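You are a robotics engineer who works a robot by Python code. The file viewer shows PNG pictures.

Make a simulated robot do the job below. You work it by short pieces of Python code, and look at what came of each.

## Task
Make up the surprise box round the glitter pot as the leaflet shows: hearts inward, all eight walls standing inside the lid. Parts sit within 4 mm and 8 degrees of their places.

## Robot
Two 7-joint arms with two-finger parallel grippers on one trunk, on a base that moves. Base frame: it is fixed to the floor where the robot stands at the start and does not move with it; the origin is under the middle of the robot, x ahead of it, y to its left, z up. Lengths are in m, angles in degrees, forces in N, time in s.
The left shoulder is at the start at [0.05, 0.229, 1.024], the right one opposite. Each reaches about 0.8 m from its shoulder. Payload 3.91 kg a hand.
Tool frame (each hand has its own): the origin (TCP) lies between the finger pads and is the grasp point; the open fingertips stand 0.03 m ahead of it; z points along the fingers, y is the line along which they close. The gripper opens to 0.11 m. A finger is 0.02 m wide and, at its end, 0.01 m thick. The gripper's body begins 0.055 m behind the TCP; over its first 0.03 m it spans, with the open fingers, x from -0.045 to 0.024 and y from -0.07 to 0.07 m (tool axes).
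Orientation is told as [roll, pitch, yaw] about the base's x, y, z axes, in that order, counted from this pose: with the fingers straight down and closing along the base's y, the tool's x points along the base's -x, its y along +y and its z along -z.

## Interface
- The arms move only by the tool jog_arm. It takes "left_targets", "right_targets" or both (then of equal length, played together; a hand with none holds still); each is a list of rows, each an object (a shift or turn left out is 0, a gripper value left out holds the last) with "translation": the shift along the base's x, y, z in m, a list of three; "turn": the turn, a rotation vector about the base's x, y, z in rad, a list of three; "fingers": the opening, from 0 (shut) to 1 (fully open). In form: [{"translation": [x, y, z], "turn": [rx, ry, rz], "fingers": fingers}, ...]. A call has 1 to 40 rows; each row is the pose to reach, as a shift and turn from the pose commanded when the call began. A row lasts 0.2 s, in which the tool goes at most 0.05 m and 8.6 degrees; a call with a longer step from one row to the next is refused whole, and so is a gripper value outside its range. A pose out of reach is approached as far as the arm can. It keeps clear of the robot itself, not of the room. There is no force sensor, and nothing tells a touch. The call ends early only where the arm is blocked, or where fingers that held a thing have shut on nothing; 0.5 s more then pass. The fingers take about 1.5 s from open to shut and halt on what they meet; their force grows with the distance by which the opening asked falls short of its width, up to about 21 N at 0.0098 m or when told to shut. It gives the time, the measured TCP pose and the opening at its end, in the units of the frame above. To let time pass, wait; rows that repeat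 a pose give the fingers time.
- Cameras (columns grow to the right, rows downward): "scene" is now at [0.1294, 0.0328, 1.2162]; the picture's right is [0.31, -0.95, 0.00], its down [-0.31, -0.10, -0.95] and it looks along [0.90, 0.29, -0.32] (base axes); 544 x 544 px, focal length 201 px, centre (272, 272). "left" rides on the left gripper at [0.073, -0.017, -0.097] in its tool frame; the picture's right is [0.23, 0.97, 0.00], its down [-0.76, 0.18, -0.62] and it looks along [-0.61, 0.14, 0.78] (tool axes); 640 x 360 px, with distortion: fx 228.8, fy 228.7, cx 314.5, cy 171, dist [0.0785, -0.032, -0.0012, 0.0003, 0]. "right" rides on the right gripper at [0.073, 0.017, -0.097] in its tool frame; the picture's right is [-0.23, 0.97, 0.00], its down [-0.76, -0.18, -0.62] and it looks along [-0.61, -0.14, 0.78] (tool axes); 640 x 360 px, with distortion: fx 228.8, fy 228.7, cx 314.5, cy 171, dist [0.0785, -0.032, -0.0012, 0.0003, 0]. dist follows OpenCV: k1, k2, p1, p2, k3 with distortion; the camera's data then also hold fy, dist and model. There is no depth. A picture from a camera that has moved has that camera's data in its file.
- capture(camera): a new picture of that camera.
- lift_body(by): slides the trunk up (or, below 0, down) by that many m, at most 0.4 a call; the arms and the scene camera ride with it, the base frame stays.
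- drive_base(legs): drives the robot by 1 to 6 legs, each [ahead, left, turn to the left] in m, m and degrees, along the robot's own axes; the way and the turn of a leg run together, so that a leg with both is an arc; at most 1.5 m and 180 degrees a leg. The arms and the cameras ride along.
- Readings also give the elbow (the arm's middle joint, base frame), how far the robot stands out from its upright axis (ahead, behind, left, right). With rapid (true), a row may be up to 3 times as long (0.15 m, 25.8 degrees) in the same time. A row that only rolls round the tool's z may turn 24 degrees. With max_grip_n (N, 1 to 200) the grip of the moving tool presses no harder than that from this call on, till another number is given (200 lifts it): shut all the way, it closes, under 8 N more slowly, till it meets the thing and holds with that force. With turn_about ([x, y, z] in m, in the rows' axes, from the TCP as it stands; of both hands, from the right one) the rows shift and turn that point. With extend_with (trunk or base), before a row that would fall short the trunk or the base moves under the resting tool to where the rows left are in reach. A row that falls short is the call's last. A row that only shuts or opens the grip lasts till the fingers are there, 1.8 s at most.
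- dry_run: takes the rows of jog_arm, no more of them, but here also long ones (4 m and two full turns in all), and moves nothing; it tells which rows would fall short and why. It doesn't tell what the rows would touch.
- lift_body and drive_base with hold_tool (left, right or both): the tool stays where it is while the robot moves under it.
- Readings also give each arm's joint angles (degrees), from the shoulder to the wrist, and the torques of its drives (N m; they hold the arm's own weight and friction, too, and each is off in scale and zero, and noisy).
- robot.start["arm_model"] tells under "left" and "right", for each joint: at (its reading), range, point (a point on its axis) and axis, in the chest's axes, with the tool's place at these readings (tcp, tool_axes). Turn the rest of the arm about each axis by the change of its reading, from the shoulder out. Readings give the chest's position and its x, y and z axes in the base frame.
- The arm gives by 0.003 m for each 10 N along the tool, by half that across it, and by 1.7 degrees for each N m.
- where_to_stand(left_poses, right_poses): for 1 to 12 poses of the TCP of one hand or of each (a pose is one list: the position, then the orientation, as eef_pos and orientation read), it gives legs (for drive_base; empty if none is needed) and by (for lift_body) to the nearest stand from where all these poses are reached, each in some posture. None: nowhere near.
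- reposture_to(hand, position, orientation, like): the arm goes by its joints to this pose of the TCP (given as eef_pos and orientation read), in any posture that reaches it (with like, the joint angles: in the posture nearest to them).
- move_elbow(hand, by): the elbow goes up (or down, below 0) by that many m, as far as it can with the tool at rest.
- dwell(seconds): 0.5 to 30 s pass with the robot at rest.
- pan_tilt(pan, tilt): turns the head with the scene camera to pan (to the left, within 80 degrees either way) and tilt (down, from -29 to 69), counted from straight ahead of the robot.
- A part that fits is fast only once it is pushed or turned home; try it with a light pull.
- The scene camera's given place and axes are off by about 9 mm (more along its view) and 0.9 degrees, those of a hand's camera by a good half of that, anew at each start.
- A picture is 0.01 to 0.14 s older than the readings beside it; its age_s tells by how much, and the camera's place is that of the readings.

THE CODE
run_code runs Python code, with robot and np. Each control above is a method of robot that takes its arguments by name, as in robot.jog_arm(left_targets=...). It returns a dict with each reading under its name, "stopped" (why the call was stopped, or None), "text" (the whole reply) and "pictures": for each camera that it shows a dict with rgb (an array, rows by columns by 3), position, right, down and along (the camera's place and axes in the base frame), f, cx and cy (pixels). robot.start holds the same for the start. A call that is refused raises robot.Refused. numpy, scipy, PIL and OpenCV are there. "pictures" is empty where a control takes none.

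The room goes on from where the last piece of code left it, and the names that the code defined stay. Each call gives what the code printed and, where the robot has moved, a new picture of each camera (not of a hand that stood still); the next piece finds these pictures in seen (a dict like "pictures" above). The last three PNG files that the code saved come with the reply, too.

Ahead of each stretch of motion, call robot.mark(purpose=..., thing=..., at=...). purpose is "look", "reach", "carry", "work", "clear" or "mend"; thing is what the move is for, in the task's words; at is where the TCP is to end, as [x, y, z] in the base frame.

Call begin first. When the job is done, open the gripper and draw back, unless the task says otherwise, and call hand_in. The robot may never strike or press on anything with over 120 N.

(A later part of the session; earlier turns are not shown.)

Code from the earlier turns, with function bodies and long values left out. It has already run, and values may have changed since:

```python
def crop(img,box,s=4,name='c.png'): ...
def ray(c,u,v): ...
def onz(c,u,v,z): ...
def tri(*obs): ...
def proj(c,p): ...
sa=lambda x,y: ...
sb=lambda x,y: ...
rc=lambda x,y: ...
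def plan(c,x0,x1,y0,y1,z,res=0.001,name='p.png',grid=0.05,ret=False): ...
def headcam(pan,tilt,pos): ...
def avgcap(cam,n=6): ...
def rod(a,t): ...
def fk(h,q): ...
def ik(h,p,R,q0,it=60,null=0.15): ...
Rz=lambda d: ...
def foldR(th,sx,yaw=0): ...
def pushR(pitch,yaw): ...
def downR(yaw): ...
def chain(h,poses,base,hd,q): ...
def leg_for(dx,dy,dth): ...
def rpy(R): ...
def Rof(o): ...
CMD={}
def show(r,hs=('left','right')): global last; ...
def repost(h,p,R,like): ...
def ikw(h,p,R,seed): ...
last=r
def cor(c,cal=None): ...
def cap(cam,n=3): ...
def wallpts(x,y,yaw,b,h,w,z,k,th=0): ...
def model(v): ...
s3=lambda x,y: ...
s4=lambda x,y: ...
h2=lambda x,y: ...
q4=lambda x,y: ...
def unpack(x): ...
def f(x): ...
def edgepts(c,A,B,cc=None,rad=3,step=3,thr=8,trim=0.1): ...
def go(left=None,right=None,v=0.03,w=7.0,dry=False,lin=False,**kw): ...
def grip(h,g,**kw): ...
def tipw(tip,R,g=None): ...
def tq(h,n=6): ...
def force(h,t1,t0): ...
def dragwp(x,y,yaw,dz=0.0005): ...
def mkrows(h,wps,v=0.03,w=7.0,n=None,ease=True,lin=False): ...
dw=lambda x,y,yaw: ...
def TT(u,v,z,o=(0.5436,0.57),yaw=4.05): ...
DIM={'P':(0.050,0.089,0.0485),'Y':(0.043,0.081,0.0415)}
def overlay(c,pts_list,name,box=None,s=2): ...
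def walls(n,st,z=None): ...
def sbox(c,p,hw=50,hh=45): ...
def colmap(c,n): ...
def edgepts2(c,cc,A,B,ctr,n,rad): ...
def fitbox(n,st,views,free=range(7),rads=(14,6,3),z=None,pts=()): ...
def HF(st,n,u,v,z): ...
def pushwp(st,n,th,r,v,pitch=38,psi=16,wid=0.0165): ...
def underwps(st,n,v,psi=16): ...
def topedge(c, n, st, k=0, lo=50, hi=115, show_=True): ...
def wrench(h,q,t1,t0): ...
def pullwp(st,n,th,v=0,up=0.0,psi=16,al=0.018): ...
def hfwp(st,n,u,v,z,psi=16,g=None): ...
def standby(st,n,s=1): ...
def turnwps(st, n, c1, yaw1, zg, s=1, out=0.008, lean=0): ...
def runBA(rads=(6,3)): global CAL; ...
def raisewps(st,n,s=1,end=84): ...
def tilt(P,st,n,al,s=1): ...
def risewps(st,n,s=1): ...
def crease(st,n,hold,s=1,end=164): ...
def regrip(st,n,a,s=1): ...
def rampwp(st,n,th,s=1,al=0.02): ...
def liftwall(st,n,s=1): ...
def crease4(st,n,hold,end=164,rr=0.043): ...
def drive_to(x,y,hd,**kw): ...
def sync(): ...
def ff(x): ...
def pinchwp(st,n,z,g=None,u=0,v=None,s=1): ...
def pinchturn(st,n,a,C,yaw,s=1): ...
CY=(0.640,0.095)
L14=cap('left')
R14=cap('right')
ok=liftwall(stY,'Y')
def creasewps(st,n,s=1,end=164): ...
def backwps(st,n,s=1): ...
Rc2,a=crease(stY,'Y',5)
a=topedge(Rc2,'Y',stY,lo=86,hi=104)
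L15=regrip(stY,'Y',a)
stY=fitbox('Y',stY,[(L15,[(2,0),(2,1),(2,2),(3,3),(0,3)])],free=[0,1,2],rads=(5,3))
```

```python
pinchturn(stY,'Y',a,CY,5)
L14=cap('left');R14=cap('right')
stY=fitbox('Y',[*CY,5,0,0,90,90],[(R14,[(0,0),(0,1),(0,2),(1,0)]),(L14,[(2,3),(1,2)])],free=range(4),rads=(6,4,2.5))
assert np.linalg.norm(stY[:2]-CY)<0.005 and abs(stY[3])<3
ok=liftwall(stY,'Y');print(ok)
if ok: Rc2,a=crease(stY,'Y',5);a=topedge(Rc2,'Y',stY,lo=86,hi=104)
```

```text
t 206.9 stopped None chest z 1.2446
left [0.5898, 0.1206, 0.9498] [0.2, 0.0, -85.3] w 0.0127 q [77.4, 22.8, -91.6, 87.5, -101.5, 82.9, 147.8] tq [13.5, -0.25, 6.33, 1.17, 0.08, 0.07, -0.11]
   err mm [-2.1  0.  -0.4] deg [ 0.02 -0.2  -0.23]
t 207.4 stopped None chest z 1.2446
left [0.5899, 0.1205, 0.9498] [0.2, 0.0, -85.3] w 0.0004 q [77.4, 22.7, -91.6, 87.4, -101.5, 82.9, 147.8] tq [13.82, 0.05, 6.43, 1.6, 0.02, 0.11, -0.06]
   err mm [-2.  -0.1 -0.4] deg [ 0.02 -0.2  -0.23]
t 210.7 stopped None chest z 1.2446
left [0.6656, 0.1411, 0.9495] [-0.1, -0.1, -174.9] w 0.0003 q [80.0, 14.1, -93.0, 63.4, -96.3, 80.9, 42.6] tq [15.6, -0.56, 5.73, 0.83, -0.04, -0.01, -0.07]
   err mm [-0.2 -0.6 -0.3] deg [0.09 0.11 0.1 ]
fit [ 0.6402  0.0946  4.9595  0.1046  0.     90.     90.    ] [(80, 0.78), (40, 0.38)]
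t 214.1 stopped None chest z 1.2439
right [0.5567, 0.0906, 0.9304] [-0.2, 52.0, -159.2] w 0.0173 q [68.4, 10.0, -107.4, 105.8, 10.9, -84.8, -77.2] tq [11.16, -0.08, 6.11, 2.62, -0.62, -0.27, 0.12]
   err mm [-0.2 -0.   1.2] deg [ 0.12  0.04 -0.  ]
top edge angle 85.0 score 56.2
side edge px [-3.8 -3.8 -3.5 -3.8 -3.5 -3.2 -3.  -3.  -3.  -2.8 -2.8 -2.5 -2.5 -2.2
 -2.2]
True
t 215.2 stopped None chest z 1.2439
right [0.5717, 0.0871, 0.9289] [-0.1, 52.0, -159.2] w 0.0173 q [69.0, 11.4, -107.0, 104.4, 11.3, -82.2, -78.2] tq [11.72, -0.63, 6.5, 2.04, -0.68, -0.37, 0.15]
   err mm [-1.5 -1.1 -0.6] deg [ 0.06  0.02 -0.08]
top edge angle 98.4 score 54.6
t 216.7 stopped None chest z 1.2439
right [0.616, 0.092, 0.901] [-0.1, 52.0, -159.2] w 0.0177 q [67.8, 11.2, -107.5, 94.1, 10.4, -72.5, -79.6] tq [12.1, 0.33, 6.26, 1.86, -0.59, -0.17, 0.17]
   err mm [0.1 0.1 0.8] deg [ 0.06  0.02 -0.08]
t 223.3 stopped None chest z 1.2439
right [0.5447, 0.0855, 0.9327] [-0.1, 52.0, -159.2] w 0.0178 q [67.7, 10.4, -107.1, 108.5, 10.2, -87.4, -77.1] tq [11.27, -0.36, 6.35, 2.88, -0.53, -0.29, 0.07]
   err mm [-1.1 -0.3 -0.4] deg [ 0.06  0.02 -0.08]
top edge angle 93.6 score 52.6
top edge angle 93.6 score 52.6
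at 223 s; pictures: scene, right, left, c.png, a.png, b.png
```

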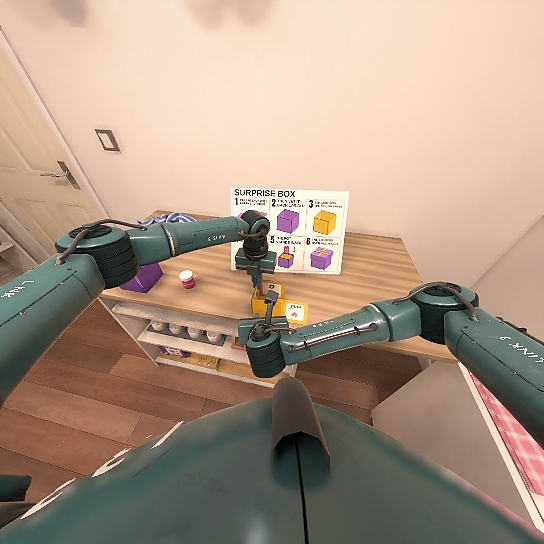

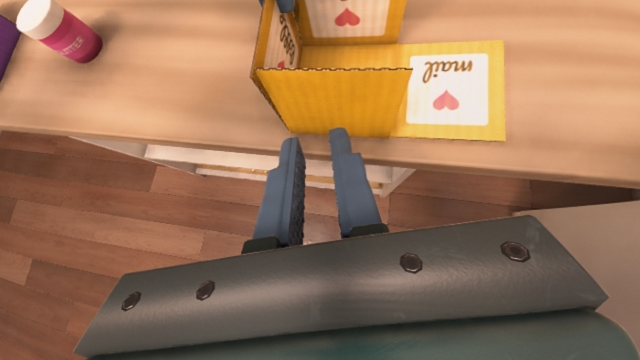

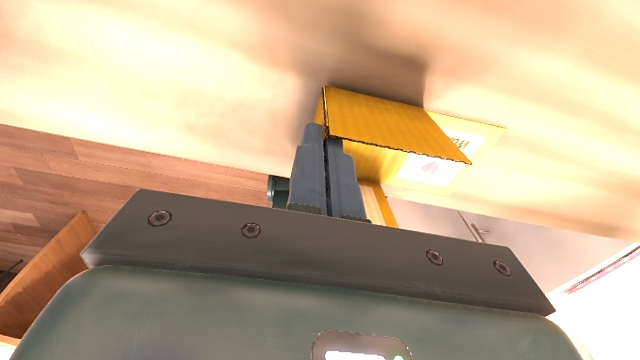

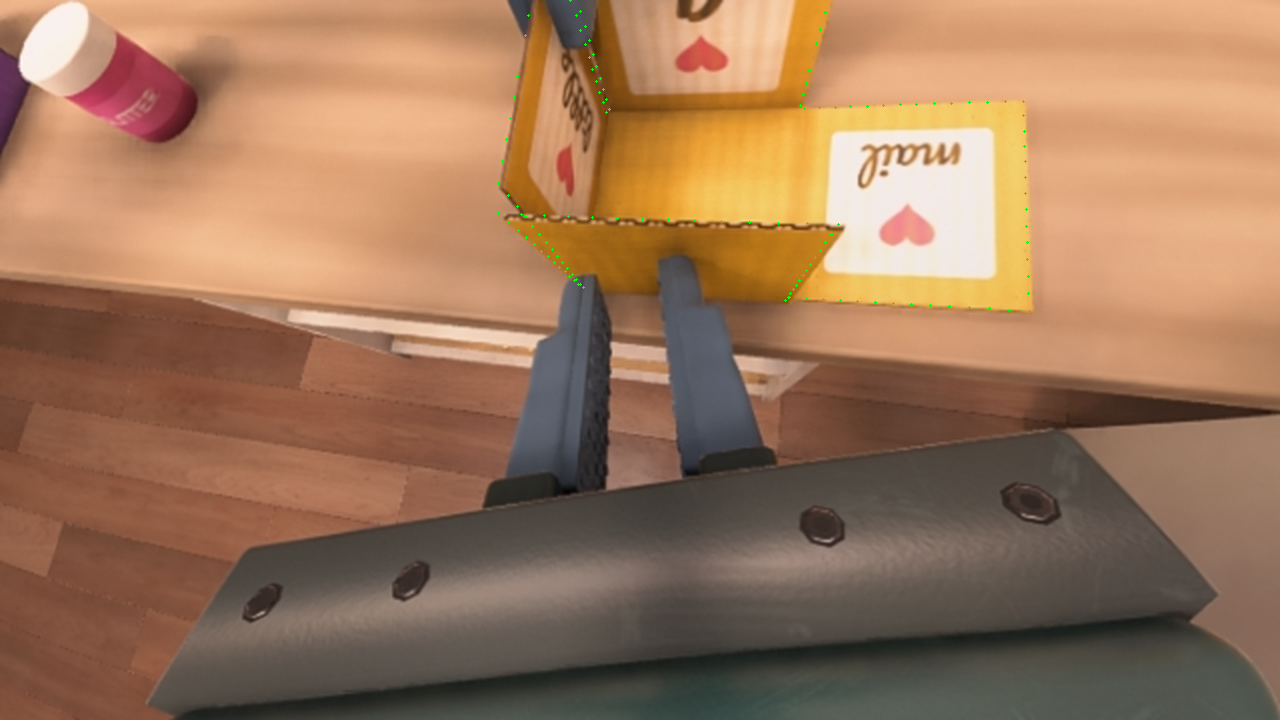

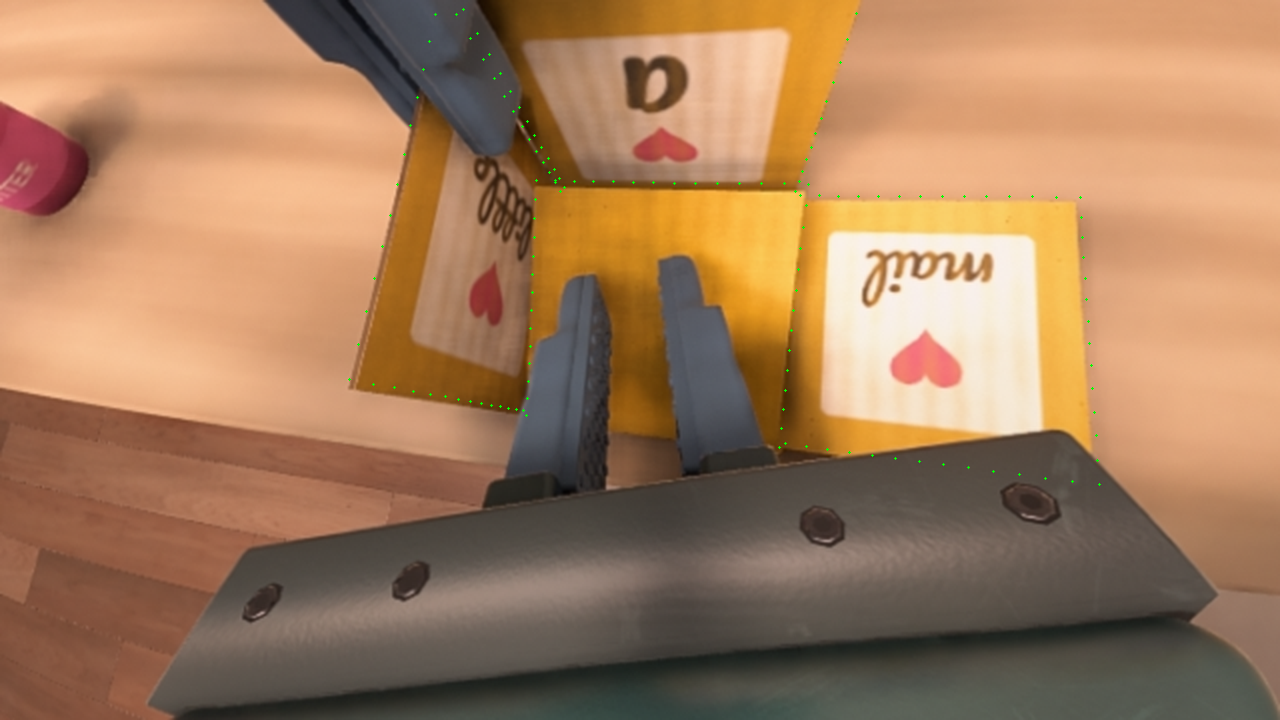

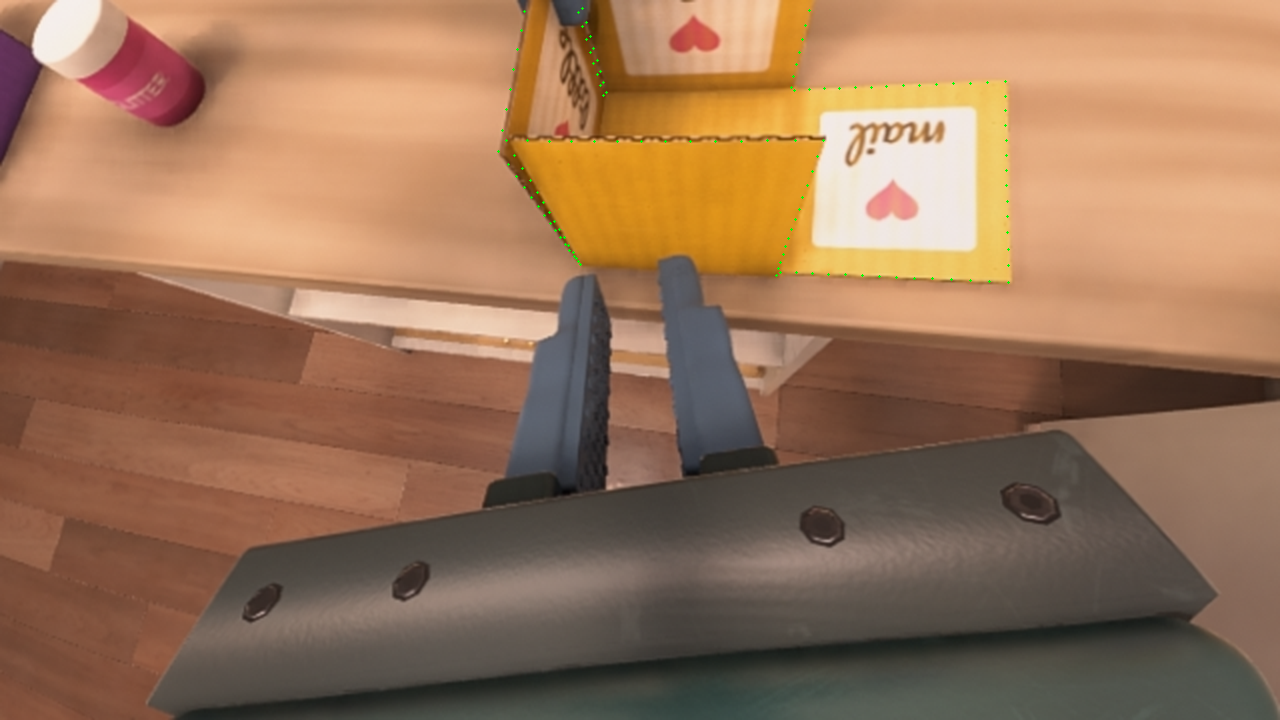

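```python
L15=regrip(stY,'Y',a)
s0=stY.copy();stY[3]=a;stY=fitbox('Y',stY,[(L15,[(3,3),(0,3),(1,1)]),(cap('right'),[(0,3),(1,0),(1,1)])],free=[0,1,2],rads=(5,3))
for k in (2,3): stY[3+k]=topedge(L15,'Y',stY,k,84,98)
overlay(L15,walls('Y',stY),'a.png',(260,40,500,230),5)
assert np.linalg.norm(stY[:2]-s0[:2])<0.004 and abs(stY[5:]-90).max()<2
pinchturn(stY,'Y',a,CY,5)
L14=cap('left');R14=cap('right')
stY=fitbox('Y',[*CY,5,0,90,90,90],[(R14,[(0,0),(0,1),(0,2)]),(L14,[(2,3),(2,0)])],free=range(4),rads=(6,4,2.5))
stY[5]=topedge(L14,'Y',stY,2,84,98);stY[4]=topedge(L14,'Y',stY,1,84,98);overlay(L14,walls('Y',stY),'b.png',(280,60,520,240),5)
assert np.linalg.norm(stY[:2]-CY)<0.005 and abs(stY[3])<3
ok=liftwall(stY,'Y');print(ok)
```

```text
t 224.0 stopped None chest z 1.2439
left [0.6657, 0.1408, 0.9495] [0.0, 0.0, -175.1] w 0.0242 q [80.1, 14.1, -93.0, 63.5, -96.3, 80.9, 42.4] tq [15.63, -0.14, 5.65, 0.91, 0.02, 0.1, -0.07]
   err mm [-0.1 -0.9 -0.3] deg [ 0.   0.  -0.1]
t 227.4 stopped None chest z 1.2444
left [0.5971, 0.1202, 0.9841] [0.3, -0.1, -85.3] w 0.0295 q [81.7, 22.5, -91.2, 87.5, -97.7, 85.1, 147.6] tq [14.54, 0.55, 6.63, 1.25, 0.06, 0.16, -0.12]
   err mm [-0.4 -0.6 -0.1] deg [-0.07 -0.31 -0.26]
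right [0.4548, 0.0813, 0.9155] [-0.1, 52.1, -159.2] w 0.0178 q [60.3, 3.7, -112.4, 113.6, 4.0, -100.8, -71.3] tq [8.38, -2.1, 5.45, 2.43, -0.52, -0.29, 0.13]
   err mm [ 1.7 -0.5  0.3] deg [ 0.09 -0.07 -0.08]
fit [ 0.6388  0.0944  4.6464 93.6     0.     90.     90.    ] [(60, 0.26), (42, 0.96)]
top edge angle 88.8 score 78.7
top edge angle 89.4 score 51.6
t 228.7 stopped None chest z 1.2444
left [0.5916, 0.1214, 0.9477] [0.2, 0.0, -85.4] w 0.0135 q [78.4, 22.7, -93.0, 87.2, -100.6, 82.0, 147.6] tq [13.93, 0.49, 6.3, 1.27, -0.01, 0.03, -0.12]
   err mm [-0.6  0.9 -2.5] deg [ 0.02 -0.2  -0.05]
t 229.5 stopped None chest z 1.2444
left [0.5917, 0.1216, 0.9477] [0.2, 0.0, -85.4] w 0.0004 q [78.4, 22.7, -93.0, 87.2, -100.6, 82.0, 147.6] tq [14.03, -0.09, 6.32, 1.29, 0.03, 0.1, -0.07]
   err mm [-0.5  1.1 -2.5] deg [ 0.02 -0.2  -0.05]
t 232.9 stopped None chest z 1.2444
left [0.6637, 0.1416, 0.9486] [0.1, 0.0, -175.2] w 0.0004 q [80.4, 14.3, -94.0, 63.7, -95.5, 80.2, 42.4] tq [14.43, 0.28, 5.27, 0.44, -0.04, -0.19, -0.09]
   err mm [-2.1 -0.1  0.9] deg [-0.1  -0.01 -0.2 ]
fit [ 0.6373  0.0953  4.7628 -0.5566 90.     90.     90.    ] [(60, 0.25), (40, 0.01)]
top edge angle 90.2 score 77.8
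top edge angle 90.8 score 49.9
t 236.6 stopped None chest z 1.2434
right [0.5557, 0.0895, 0.9273] [0.0, 52.0, -159.0] w 0.0173 q [67.8, 10.2, -107.1, 105.9, 10.4, -85.1, -77.6] tq [11.53, -0.77, 6.38, 2.51, -0.65, -0.4, 0.2]
   err mm [ 1.8 -2.1 -1.9] deg [-0.    0.    0.24]
top edge angle 87.2 score 35.6
side edge px [-2.5 -2.3 -2.2 -2.  -2.  -1.8 -2.  -1.8 -1.8 -1.5 -1.5 -1.5 -1.5 -3.
 -3.  -2. ]
True
at 237 s; pictures: scene, right, a.png, b.png, c.png
```

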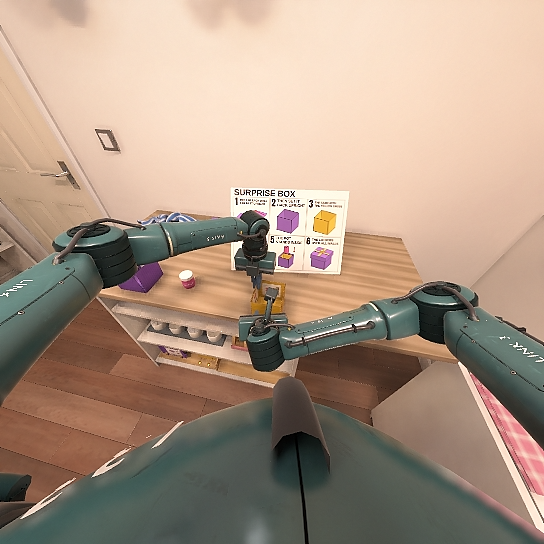

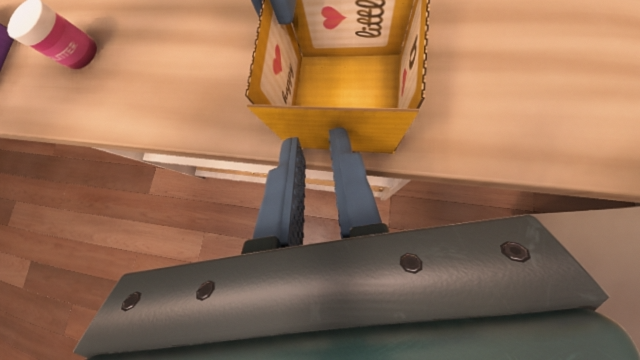

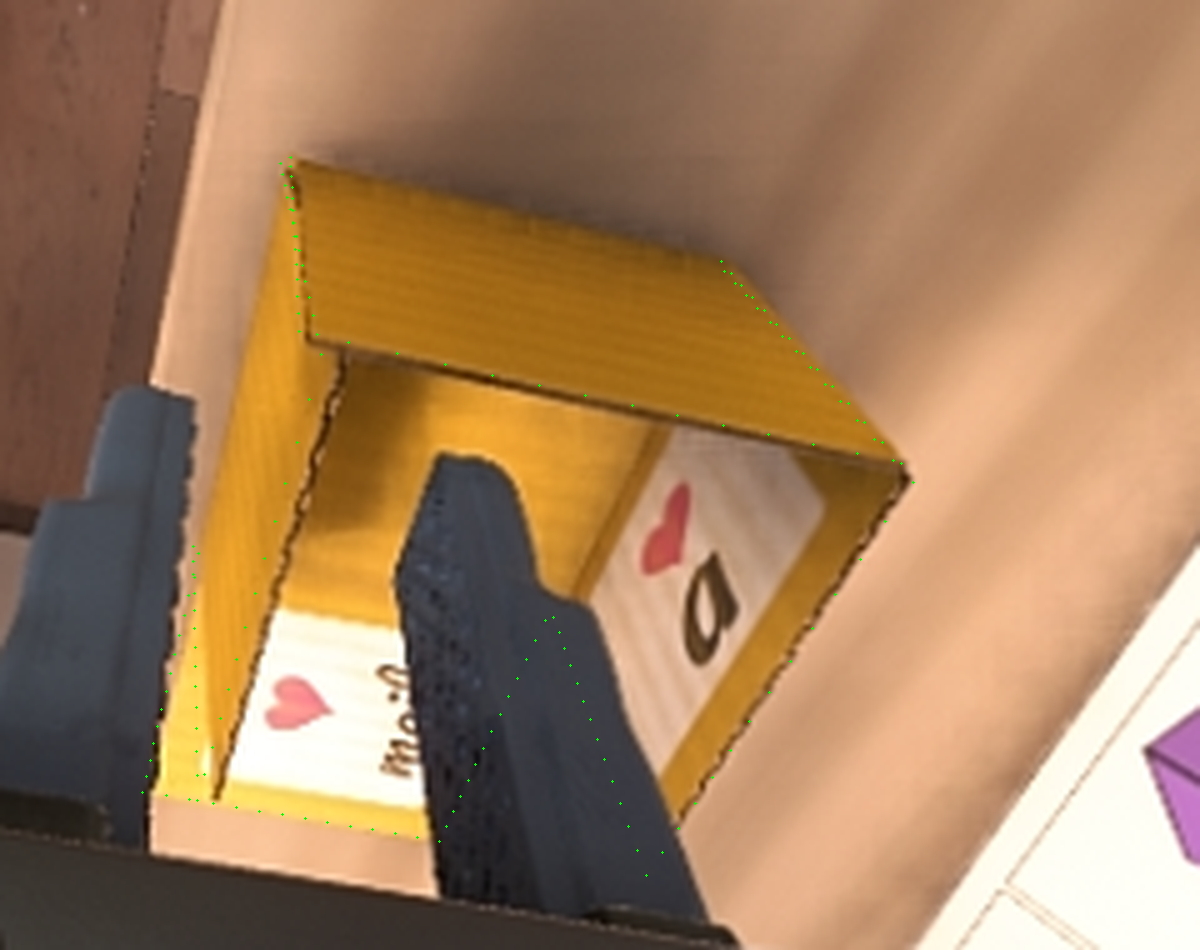

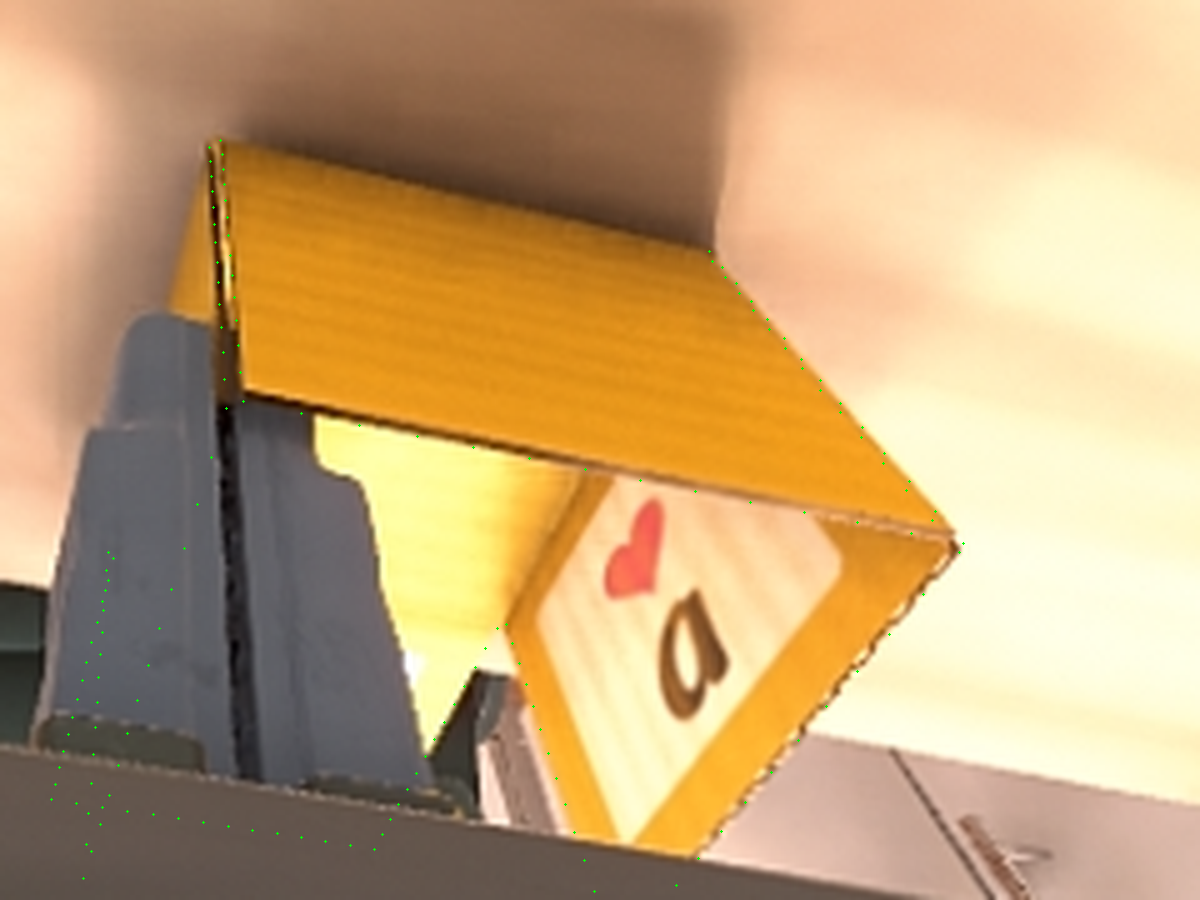

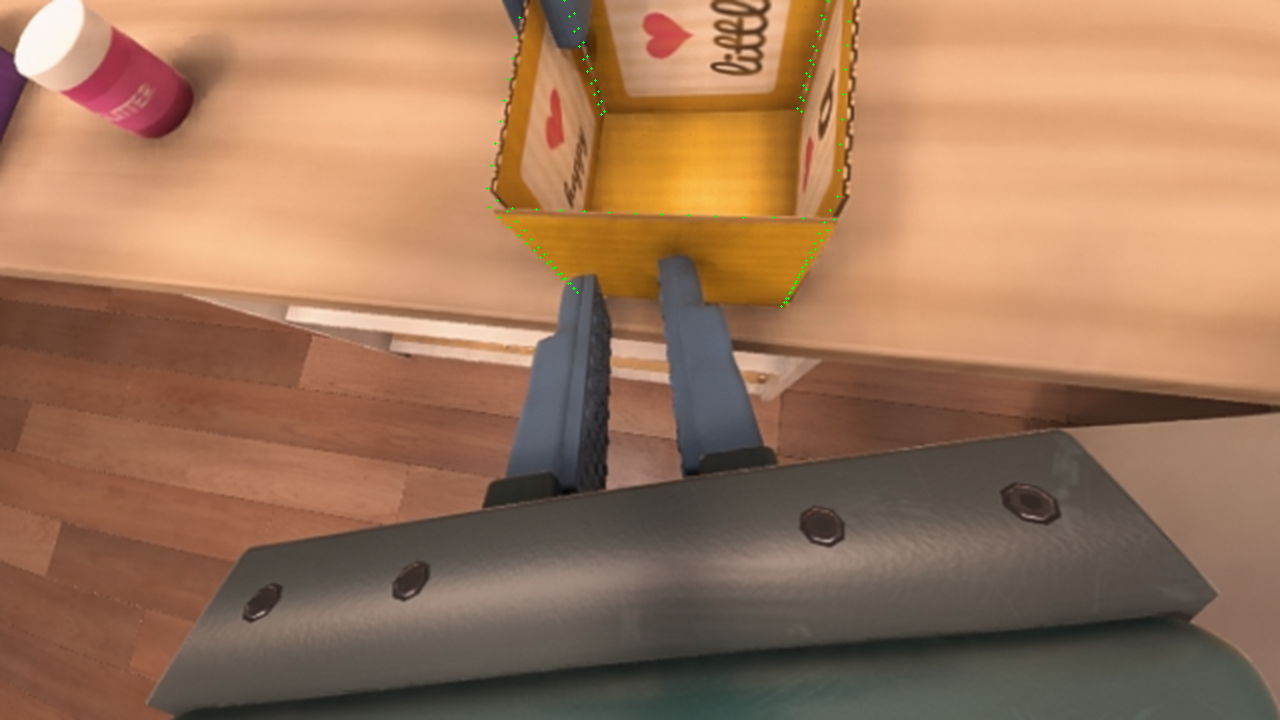

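```python
Rc2,a=crease4(stY,'Y',7,end=165,rr=0.041);a=topedge(Rc2,'Y',stY,lo=86,hi=105)
```

```text
t 237.6 stopped None chest z 1.2434
right [0.5662, 0.0928, 0.9266] [0.0, 52.9, -161.1] w 0.0178 q [67.5, 9.1, -106.7, 103.1, 9.9, -85.2, -77.0] tq [11.55, 0.07, 6.51, 2.2, -0.65, -0.15, 0.05]
   err mm [ 0.6 -1.7 -1.3] deg [-0.03  0.09  0.14]
top edge angle 96.4 score 44.4
t 239.1 stopped None chest z 1.2434
right [0.6056, 0.0857, 0.8962] [-0.2, 58.1, -167.4] w 0.0178 q [64.2, 7.9, -108.5, 92.8, 3.4, -83.2, -72.0] tq [11.6, -0.8, 6.23, 2.9, -0.59, -0.28, 0.2]
   err mm [-0.5  0.6  0.4] deg [ 0.13 -0.07  0.01]
t 247.7 stopped None chest z 1.2446
right [0.5416, 0.0948, 0.9318] [-0.1, 51.8, -159.0] w 0.0178 q [67.5, 8.8, -107.2, 107.0, 10.6, -87.5, -76.9] tq [10.71, -0.91, 6.36, 2.27, -0.61, -0.28, 0.19]
   err mm [-0.7  1.9 -1.3] deg [-0.01  0.21  0.32]
top edge angle 93.8 score 49.0
top edge angle 93.8 score 49.0
at 248 s; pictures: scene, right, a.png, b.png
```

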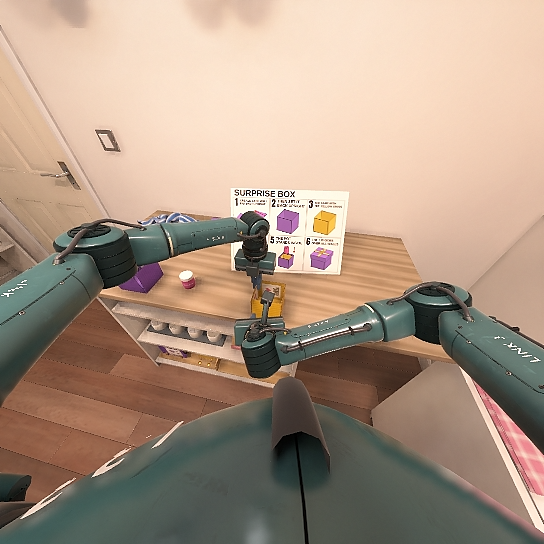

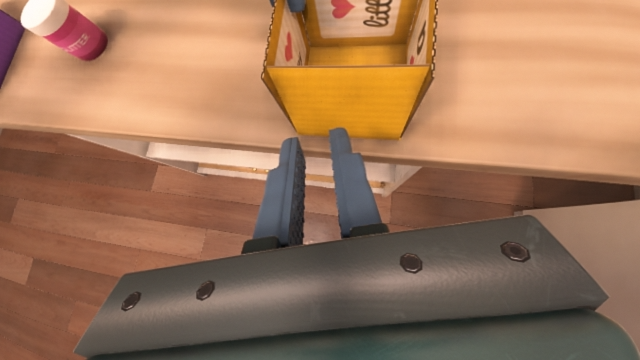

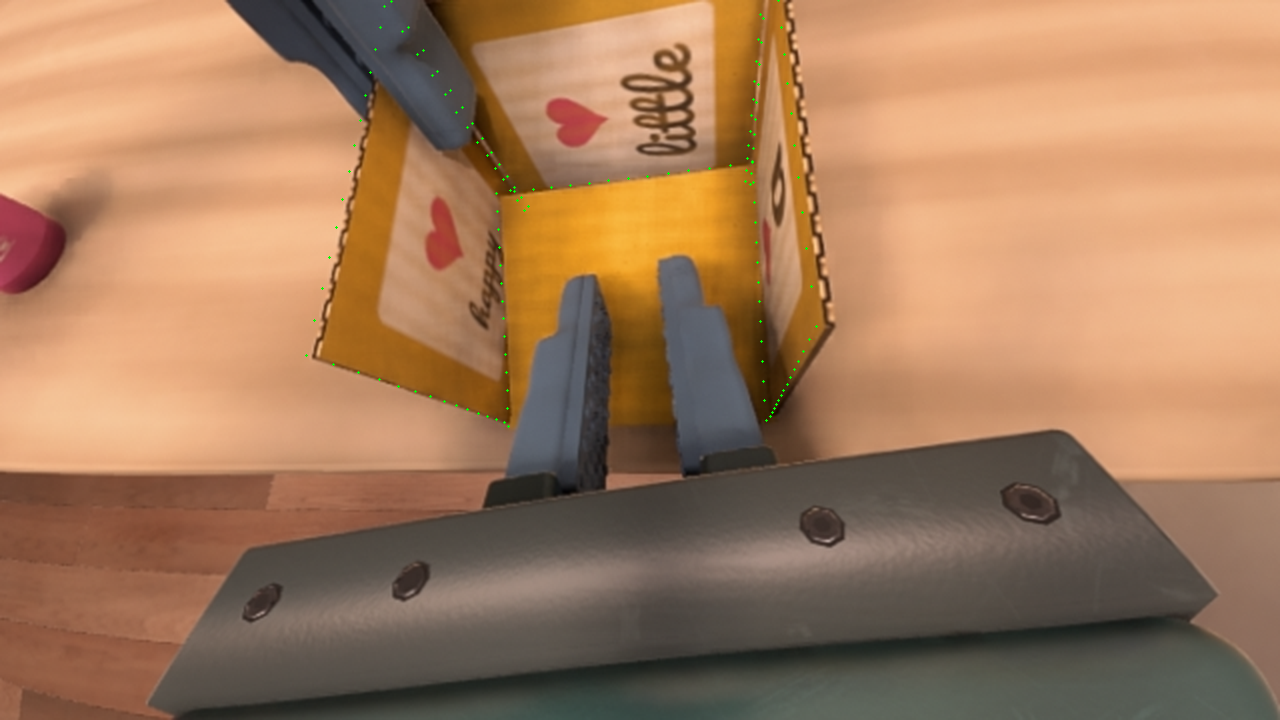

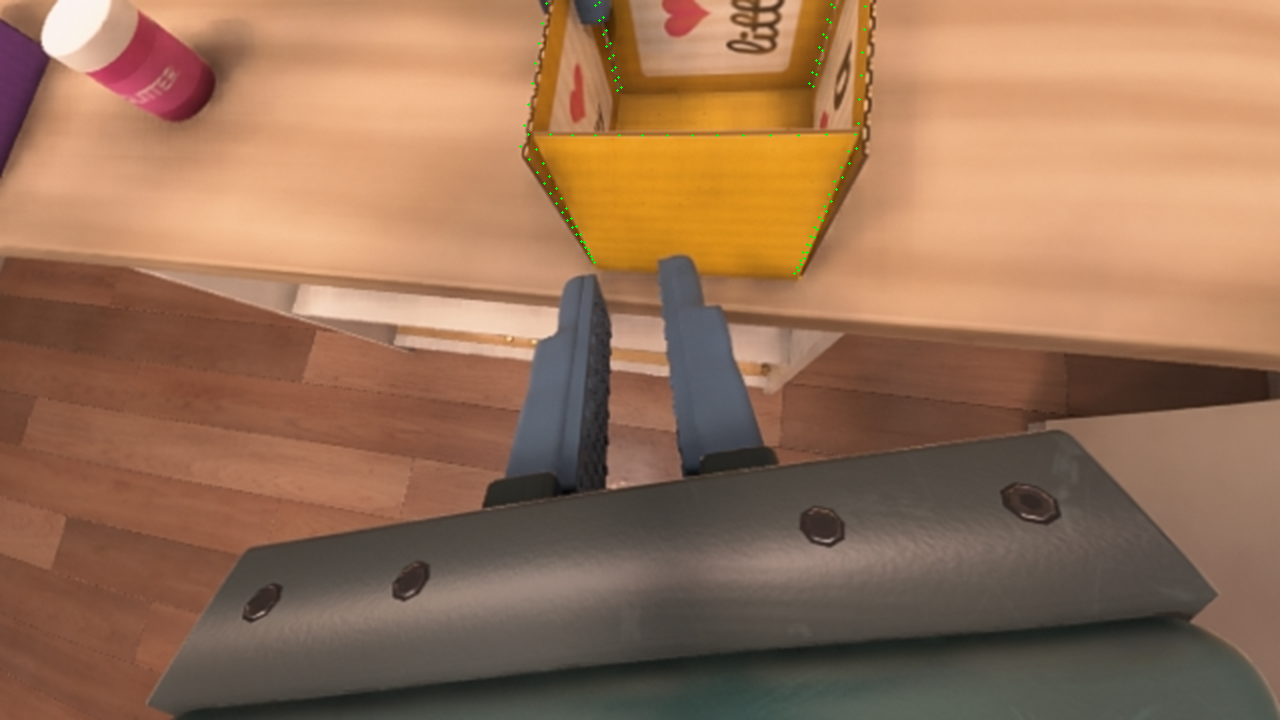

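```python
stY[:2]=[0.6378,0.0945];stY[3]=a
p,R=CMD['left'];b,h,w=DIM['Y'];ZG=h-0.013
robot.mark(purpose='clear',thing='yellow wall',at=list(p+[0,0,0.04]));grip('left',0.22)
robot.mark(purpose='reach',thing='yellow wall',at=list(pinchwp(stY,'Y',ZG,v=0)[0]))
go(left=[(p+[0,0,0.018],R,0.25),(p+[0,0,0.036],Rz(4)@R,0.27),tipw(HF(stY,'Y',0.036,0.02,h+0.018),downR(230),0.26),pinchwp(stY,'Y',h+0.012,u=0.004,v=0)],right=[standby(stY,'Y')],v=0.025)
L15=cap('left');s0=stY.copy();stY=fitbox('Y',stY,[(L15,[(3,3),(0,3)])],free=[0,1,2],rads=(5,3))
for k in (1,2,3): stY[3+k]=topedge(L15,'Y',stY,k,85,96)
overlay(L15,walls('Y',stY),'a.png',(260,0,500,200),5)
assert np.linalg.norm(stY[:2]-s0[:2])<0.004
robot.mark(purpose='work',thing='yellow wall',at=list(pinchwp(stY,'Y',ZG,v=0)[0]))
go(left=[pinchwp(stY,'Y',h-0.005,u=0.004,v=0),pinchwp(stY,'Y',ZG,0.12,v=0)],v=0.01);r=grip('left',0)
L18=cap('left');overlay(L18,walls('Y',[*stY[:3],90,90,90,90]),'b.png',(260,0,520,220),5);
```

```text
t 248.5 stopped None chest z 1.2446
left [0.6636, 0.1413, 0.9474] [0.2, -0.1, -175.0] w 0.0244 q [80.2, 14.4, -94.0, 63.9, -95.6, 80.0, 42.7] tq [16.04, -0.04, 5.72, 0.9, 0.02, 0.07, -0.07]
   err mm [-2.2 -0.4 -0.3] deg [-0.21  0.08  0.  ]
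t 251.9 stopped None chest z 1.2457
left [0.5954, 0.0902, 0.984] [0.1, 0.0, -85.4] w 0.0297 q [82.0, 18.2, -92.0, 85.8, -97.3, 85.0, 150.1] tq [13.95, 0.02, 6.2, 1.15, 0.03, 0.05, -0.1]
   err mm [-2.2 -1.  -0.2] deg [ 0.01 -0.1  -0.16]
right [0.4504, 0.0824, 0.9146] [-0.1, 51.8, -159.1] w 0.0178 q [60.2, 3.2, -112.8, 113.8, 4.2, -101.3, -70.8] tq [8.68, -1.28, 5.6, 3.26, -0.51, -0.23, 0.14]
   err mm [-0.2 -0.  -0.6] deg [-0.01  0.21  0.22]
fit [ 0.6369  0.0943  4.7948 93.8    90.8    90.2    90.    ] [(40, 0.06)]
top edge angle 89.8 score 47.6
top edge angle 89.4 score 106.6
top edge angle 89.6 score 60.3
t 253.0 stopped None chest z 1.2457
left [0.5917, 0.0906, 0.9601] [0.0, 0.0, -85.5] w 0.0135 q [79.8, 18.1, -93.3, 85.8, -99.2, 82.8, 150.5] tq [13.82, 0.39, 6.32, 1.38, -0.01, 0.1, -0.02]
   err mm [-1.1  0.   0.9] deg [ 0.    0.   -0.29]
t 253.6 stopped None chest z 1.2457
left [0.5917, 0.0906, 0.9601] [0.0, 0.0, -85.5] w 0.0005 q [79.8, 18.2, -93.3, 85.8, -99.3, 82.8, 150.5] tq [13.96, 0.11, 6.31, 1.21, 0.01, 0.12, -0.08]
   err mm [-1.1  0.   0.9] deg [ 0.    0.   -0.29]
at 254 s; pictures: scene, right, left, a.png, b.png
```

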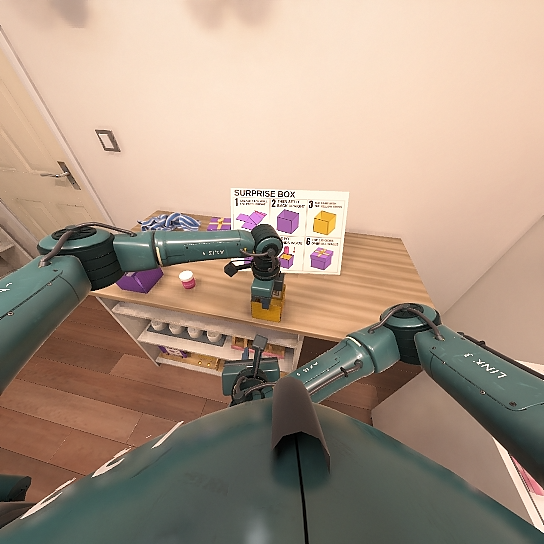

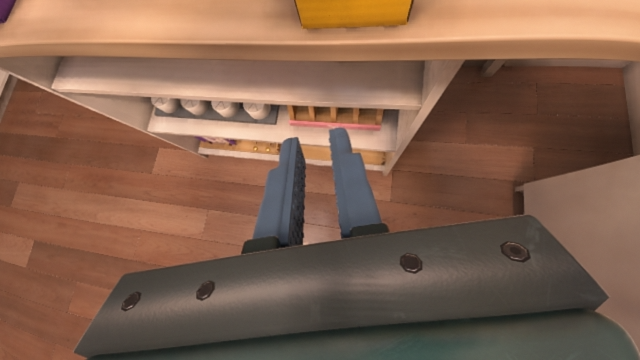

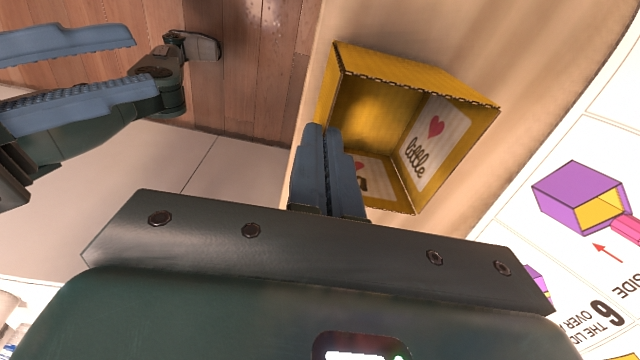

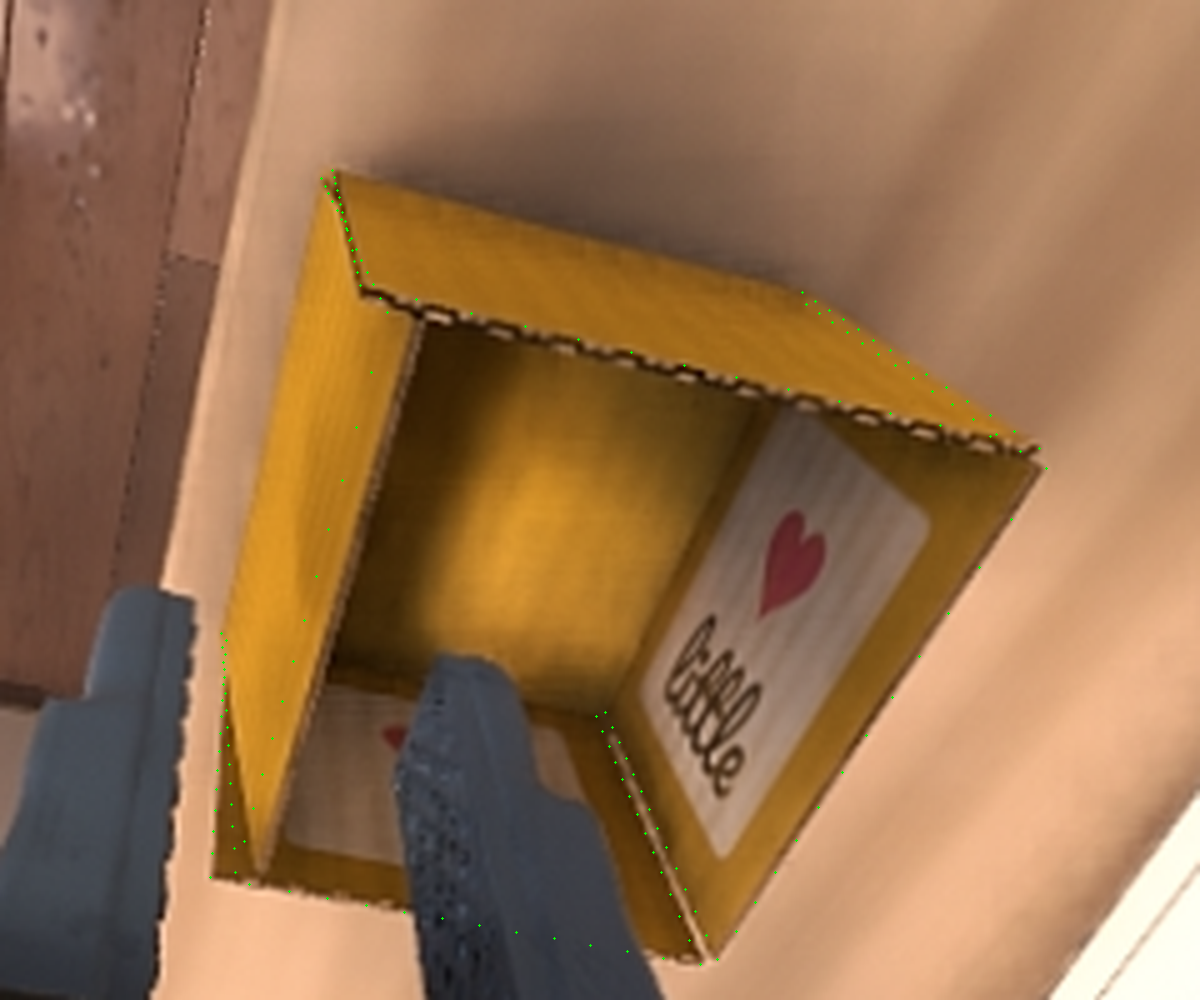

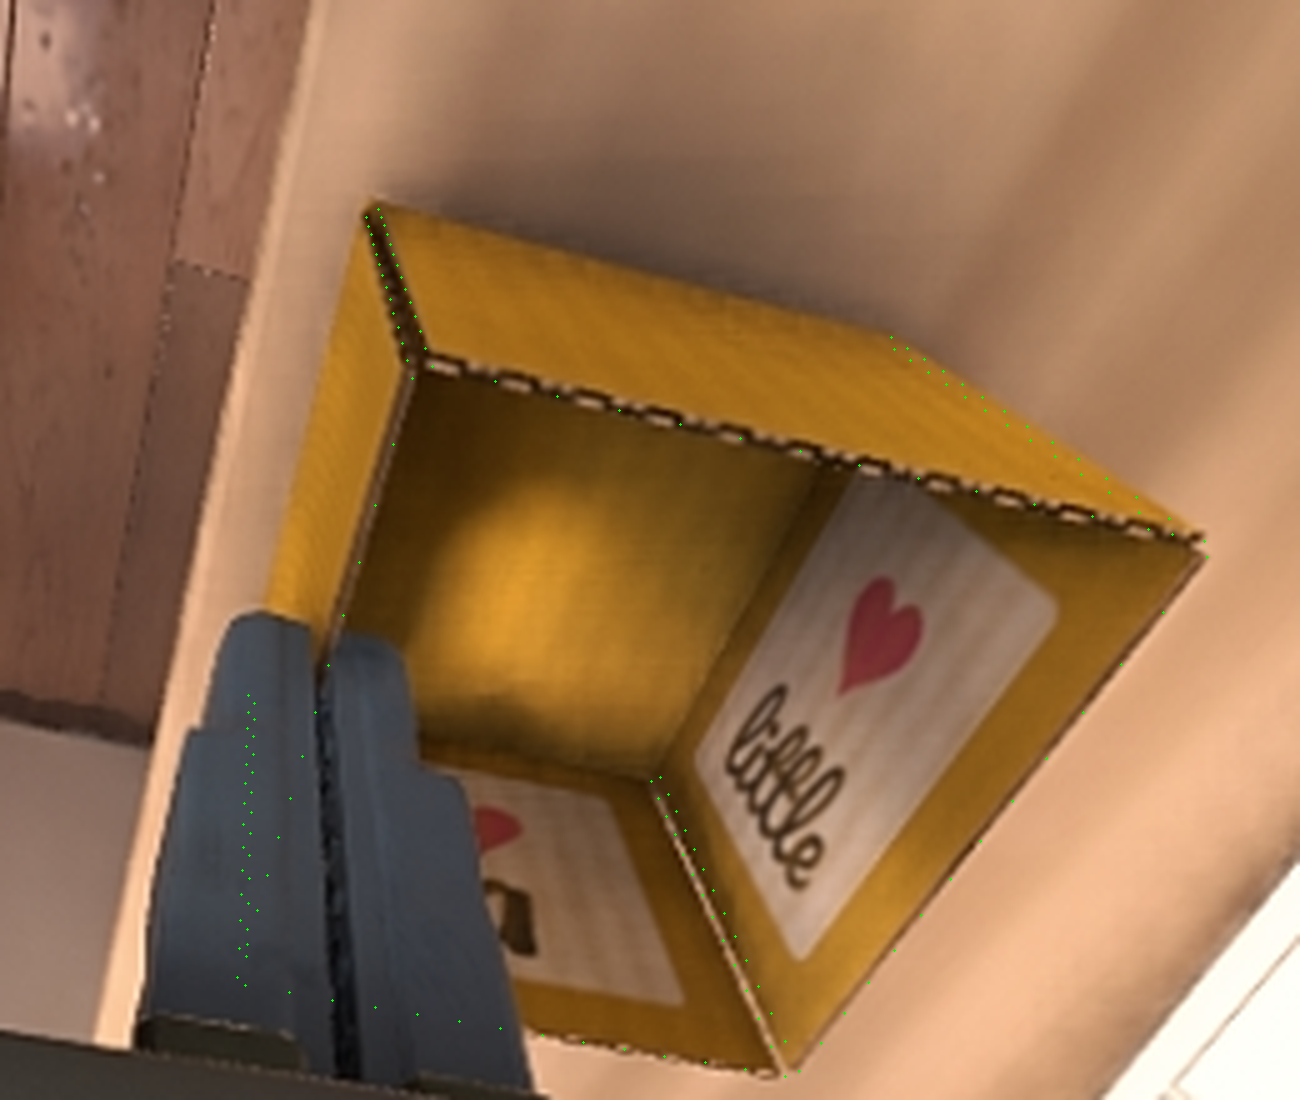

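```python
pY,RY=np.array(last['left_eef_pos']),Rof(last['left_orientation'])
stY0=np.array([0.6364,0.0944,4.6,90,90,90,90.])
p,R=CMD['left'];robot.mark(purpose='carry',thing='yellow box',at=[0.58,0.566,0.961])
go(left=[(p+[0,0,0.125],R,0)],v=0.02);L19=cap('left')
def heldY(sag,p1=None,R1=None):
    p1=np.array(last['left_eef_pos']) if p1 is None else p1;R1=Rof(last['left_orientation']) if R1 is None else R1
    o=HF(stY0,'Y',0,0,0);Q=rod(Rz(stY0[2])[:,1],np.radians(sag));W=walls('Y',stY0)
    W=[W[0]]+[(w-o)@Q.T+o for w in W[1:]]
    return [(w-pY)@RY@R1.T+p1 for w in W]
for sg in (0,4,8,12): print(sg,proj(cor(L19),heldY(sg)[2][1:3]).round(1).tolist())
overlay(L19,heldY(0),'b.png',(260,0,540,230),4);
```

```text
t 255.6 stopped None chest z 1.2434
left [0.5907, 0.0904, 1.0845] [0.0, 0.0, -85.5] w 0.0004 q [92.1, 19.2, -87.0, 88.7, -88.1, 93.6, 151.7] tq [14.17, -0.12, 6.63, -0.02, 0.06, 0.17, -0.11]
   err mm [-2.1 -0.2  0.3] deg [ 0.    0.   -0.29]
0 [[418.7, 214.0], [500.4, 110.9]]
4 [[422.2, 208.9], [501.9, 108.1]]
8 [[424.7, 203.7], [502.2, 105.1]]
12 [[426.5, 198.5], [501.4, 102.0]]
at 256 s; pictures: scene, left, b.png
```

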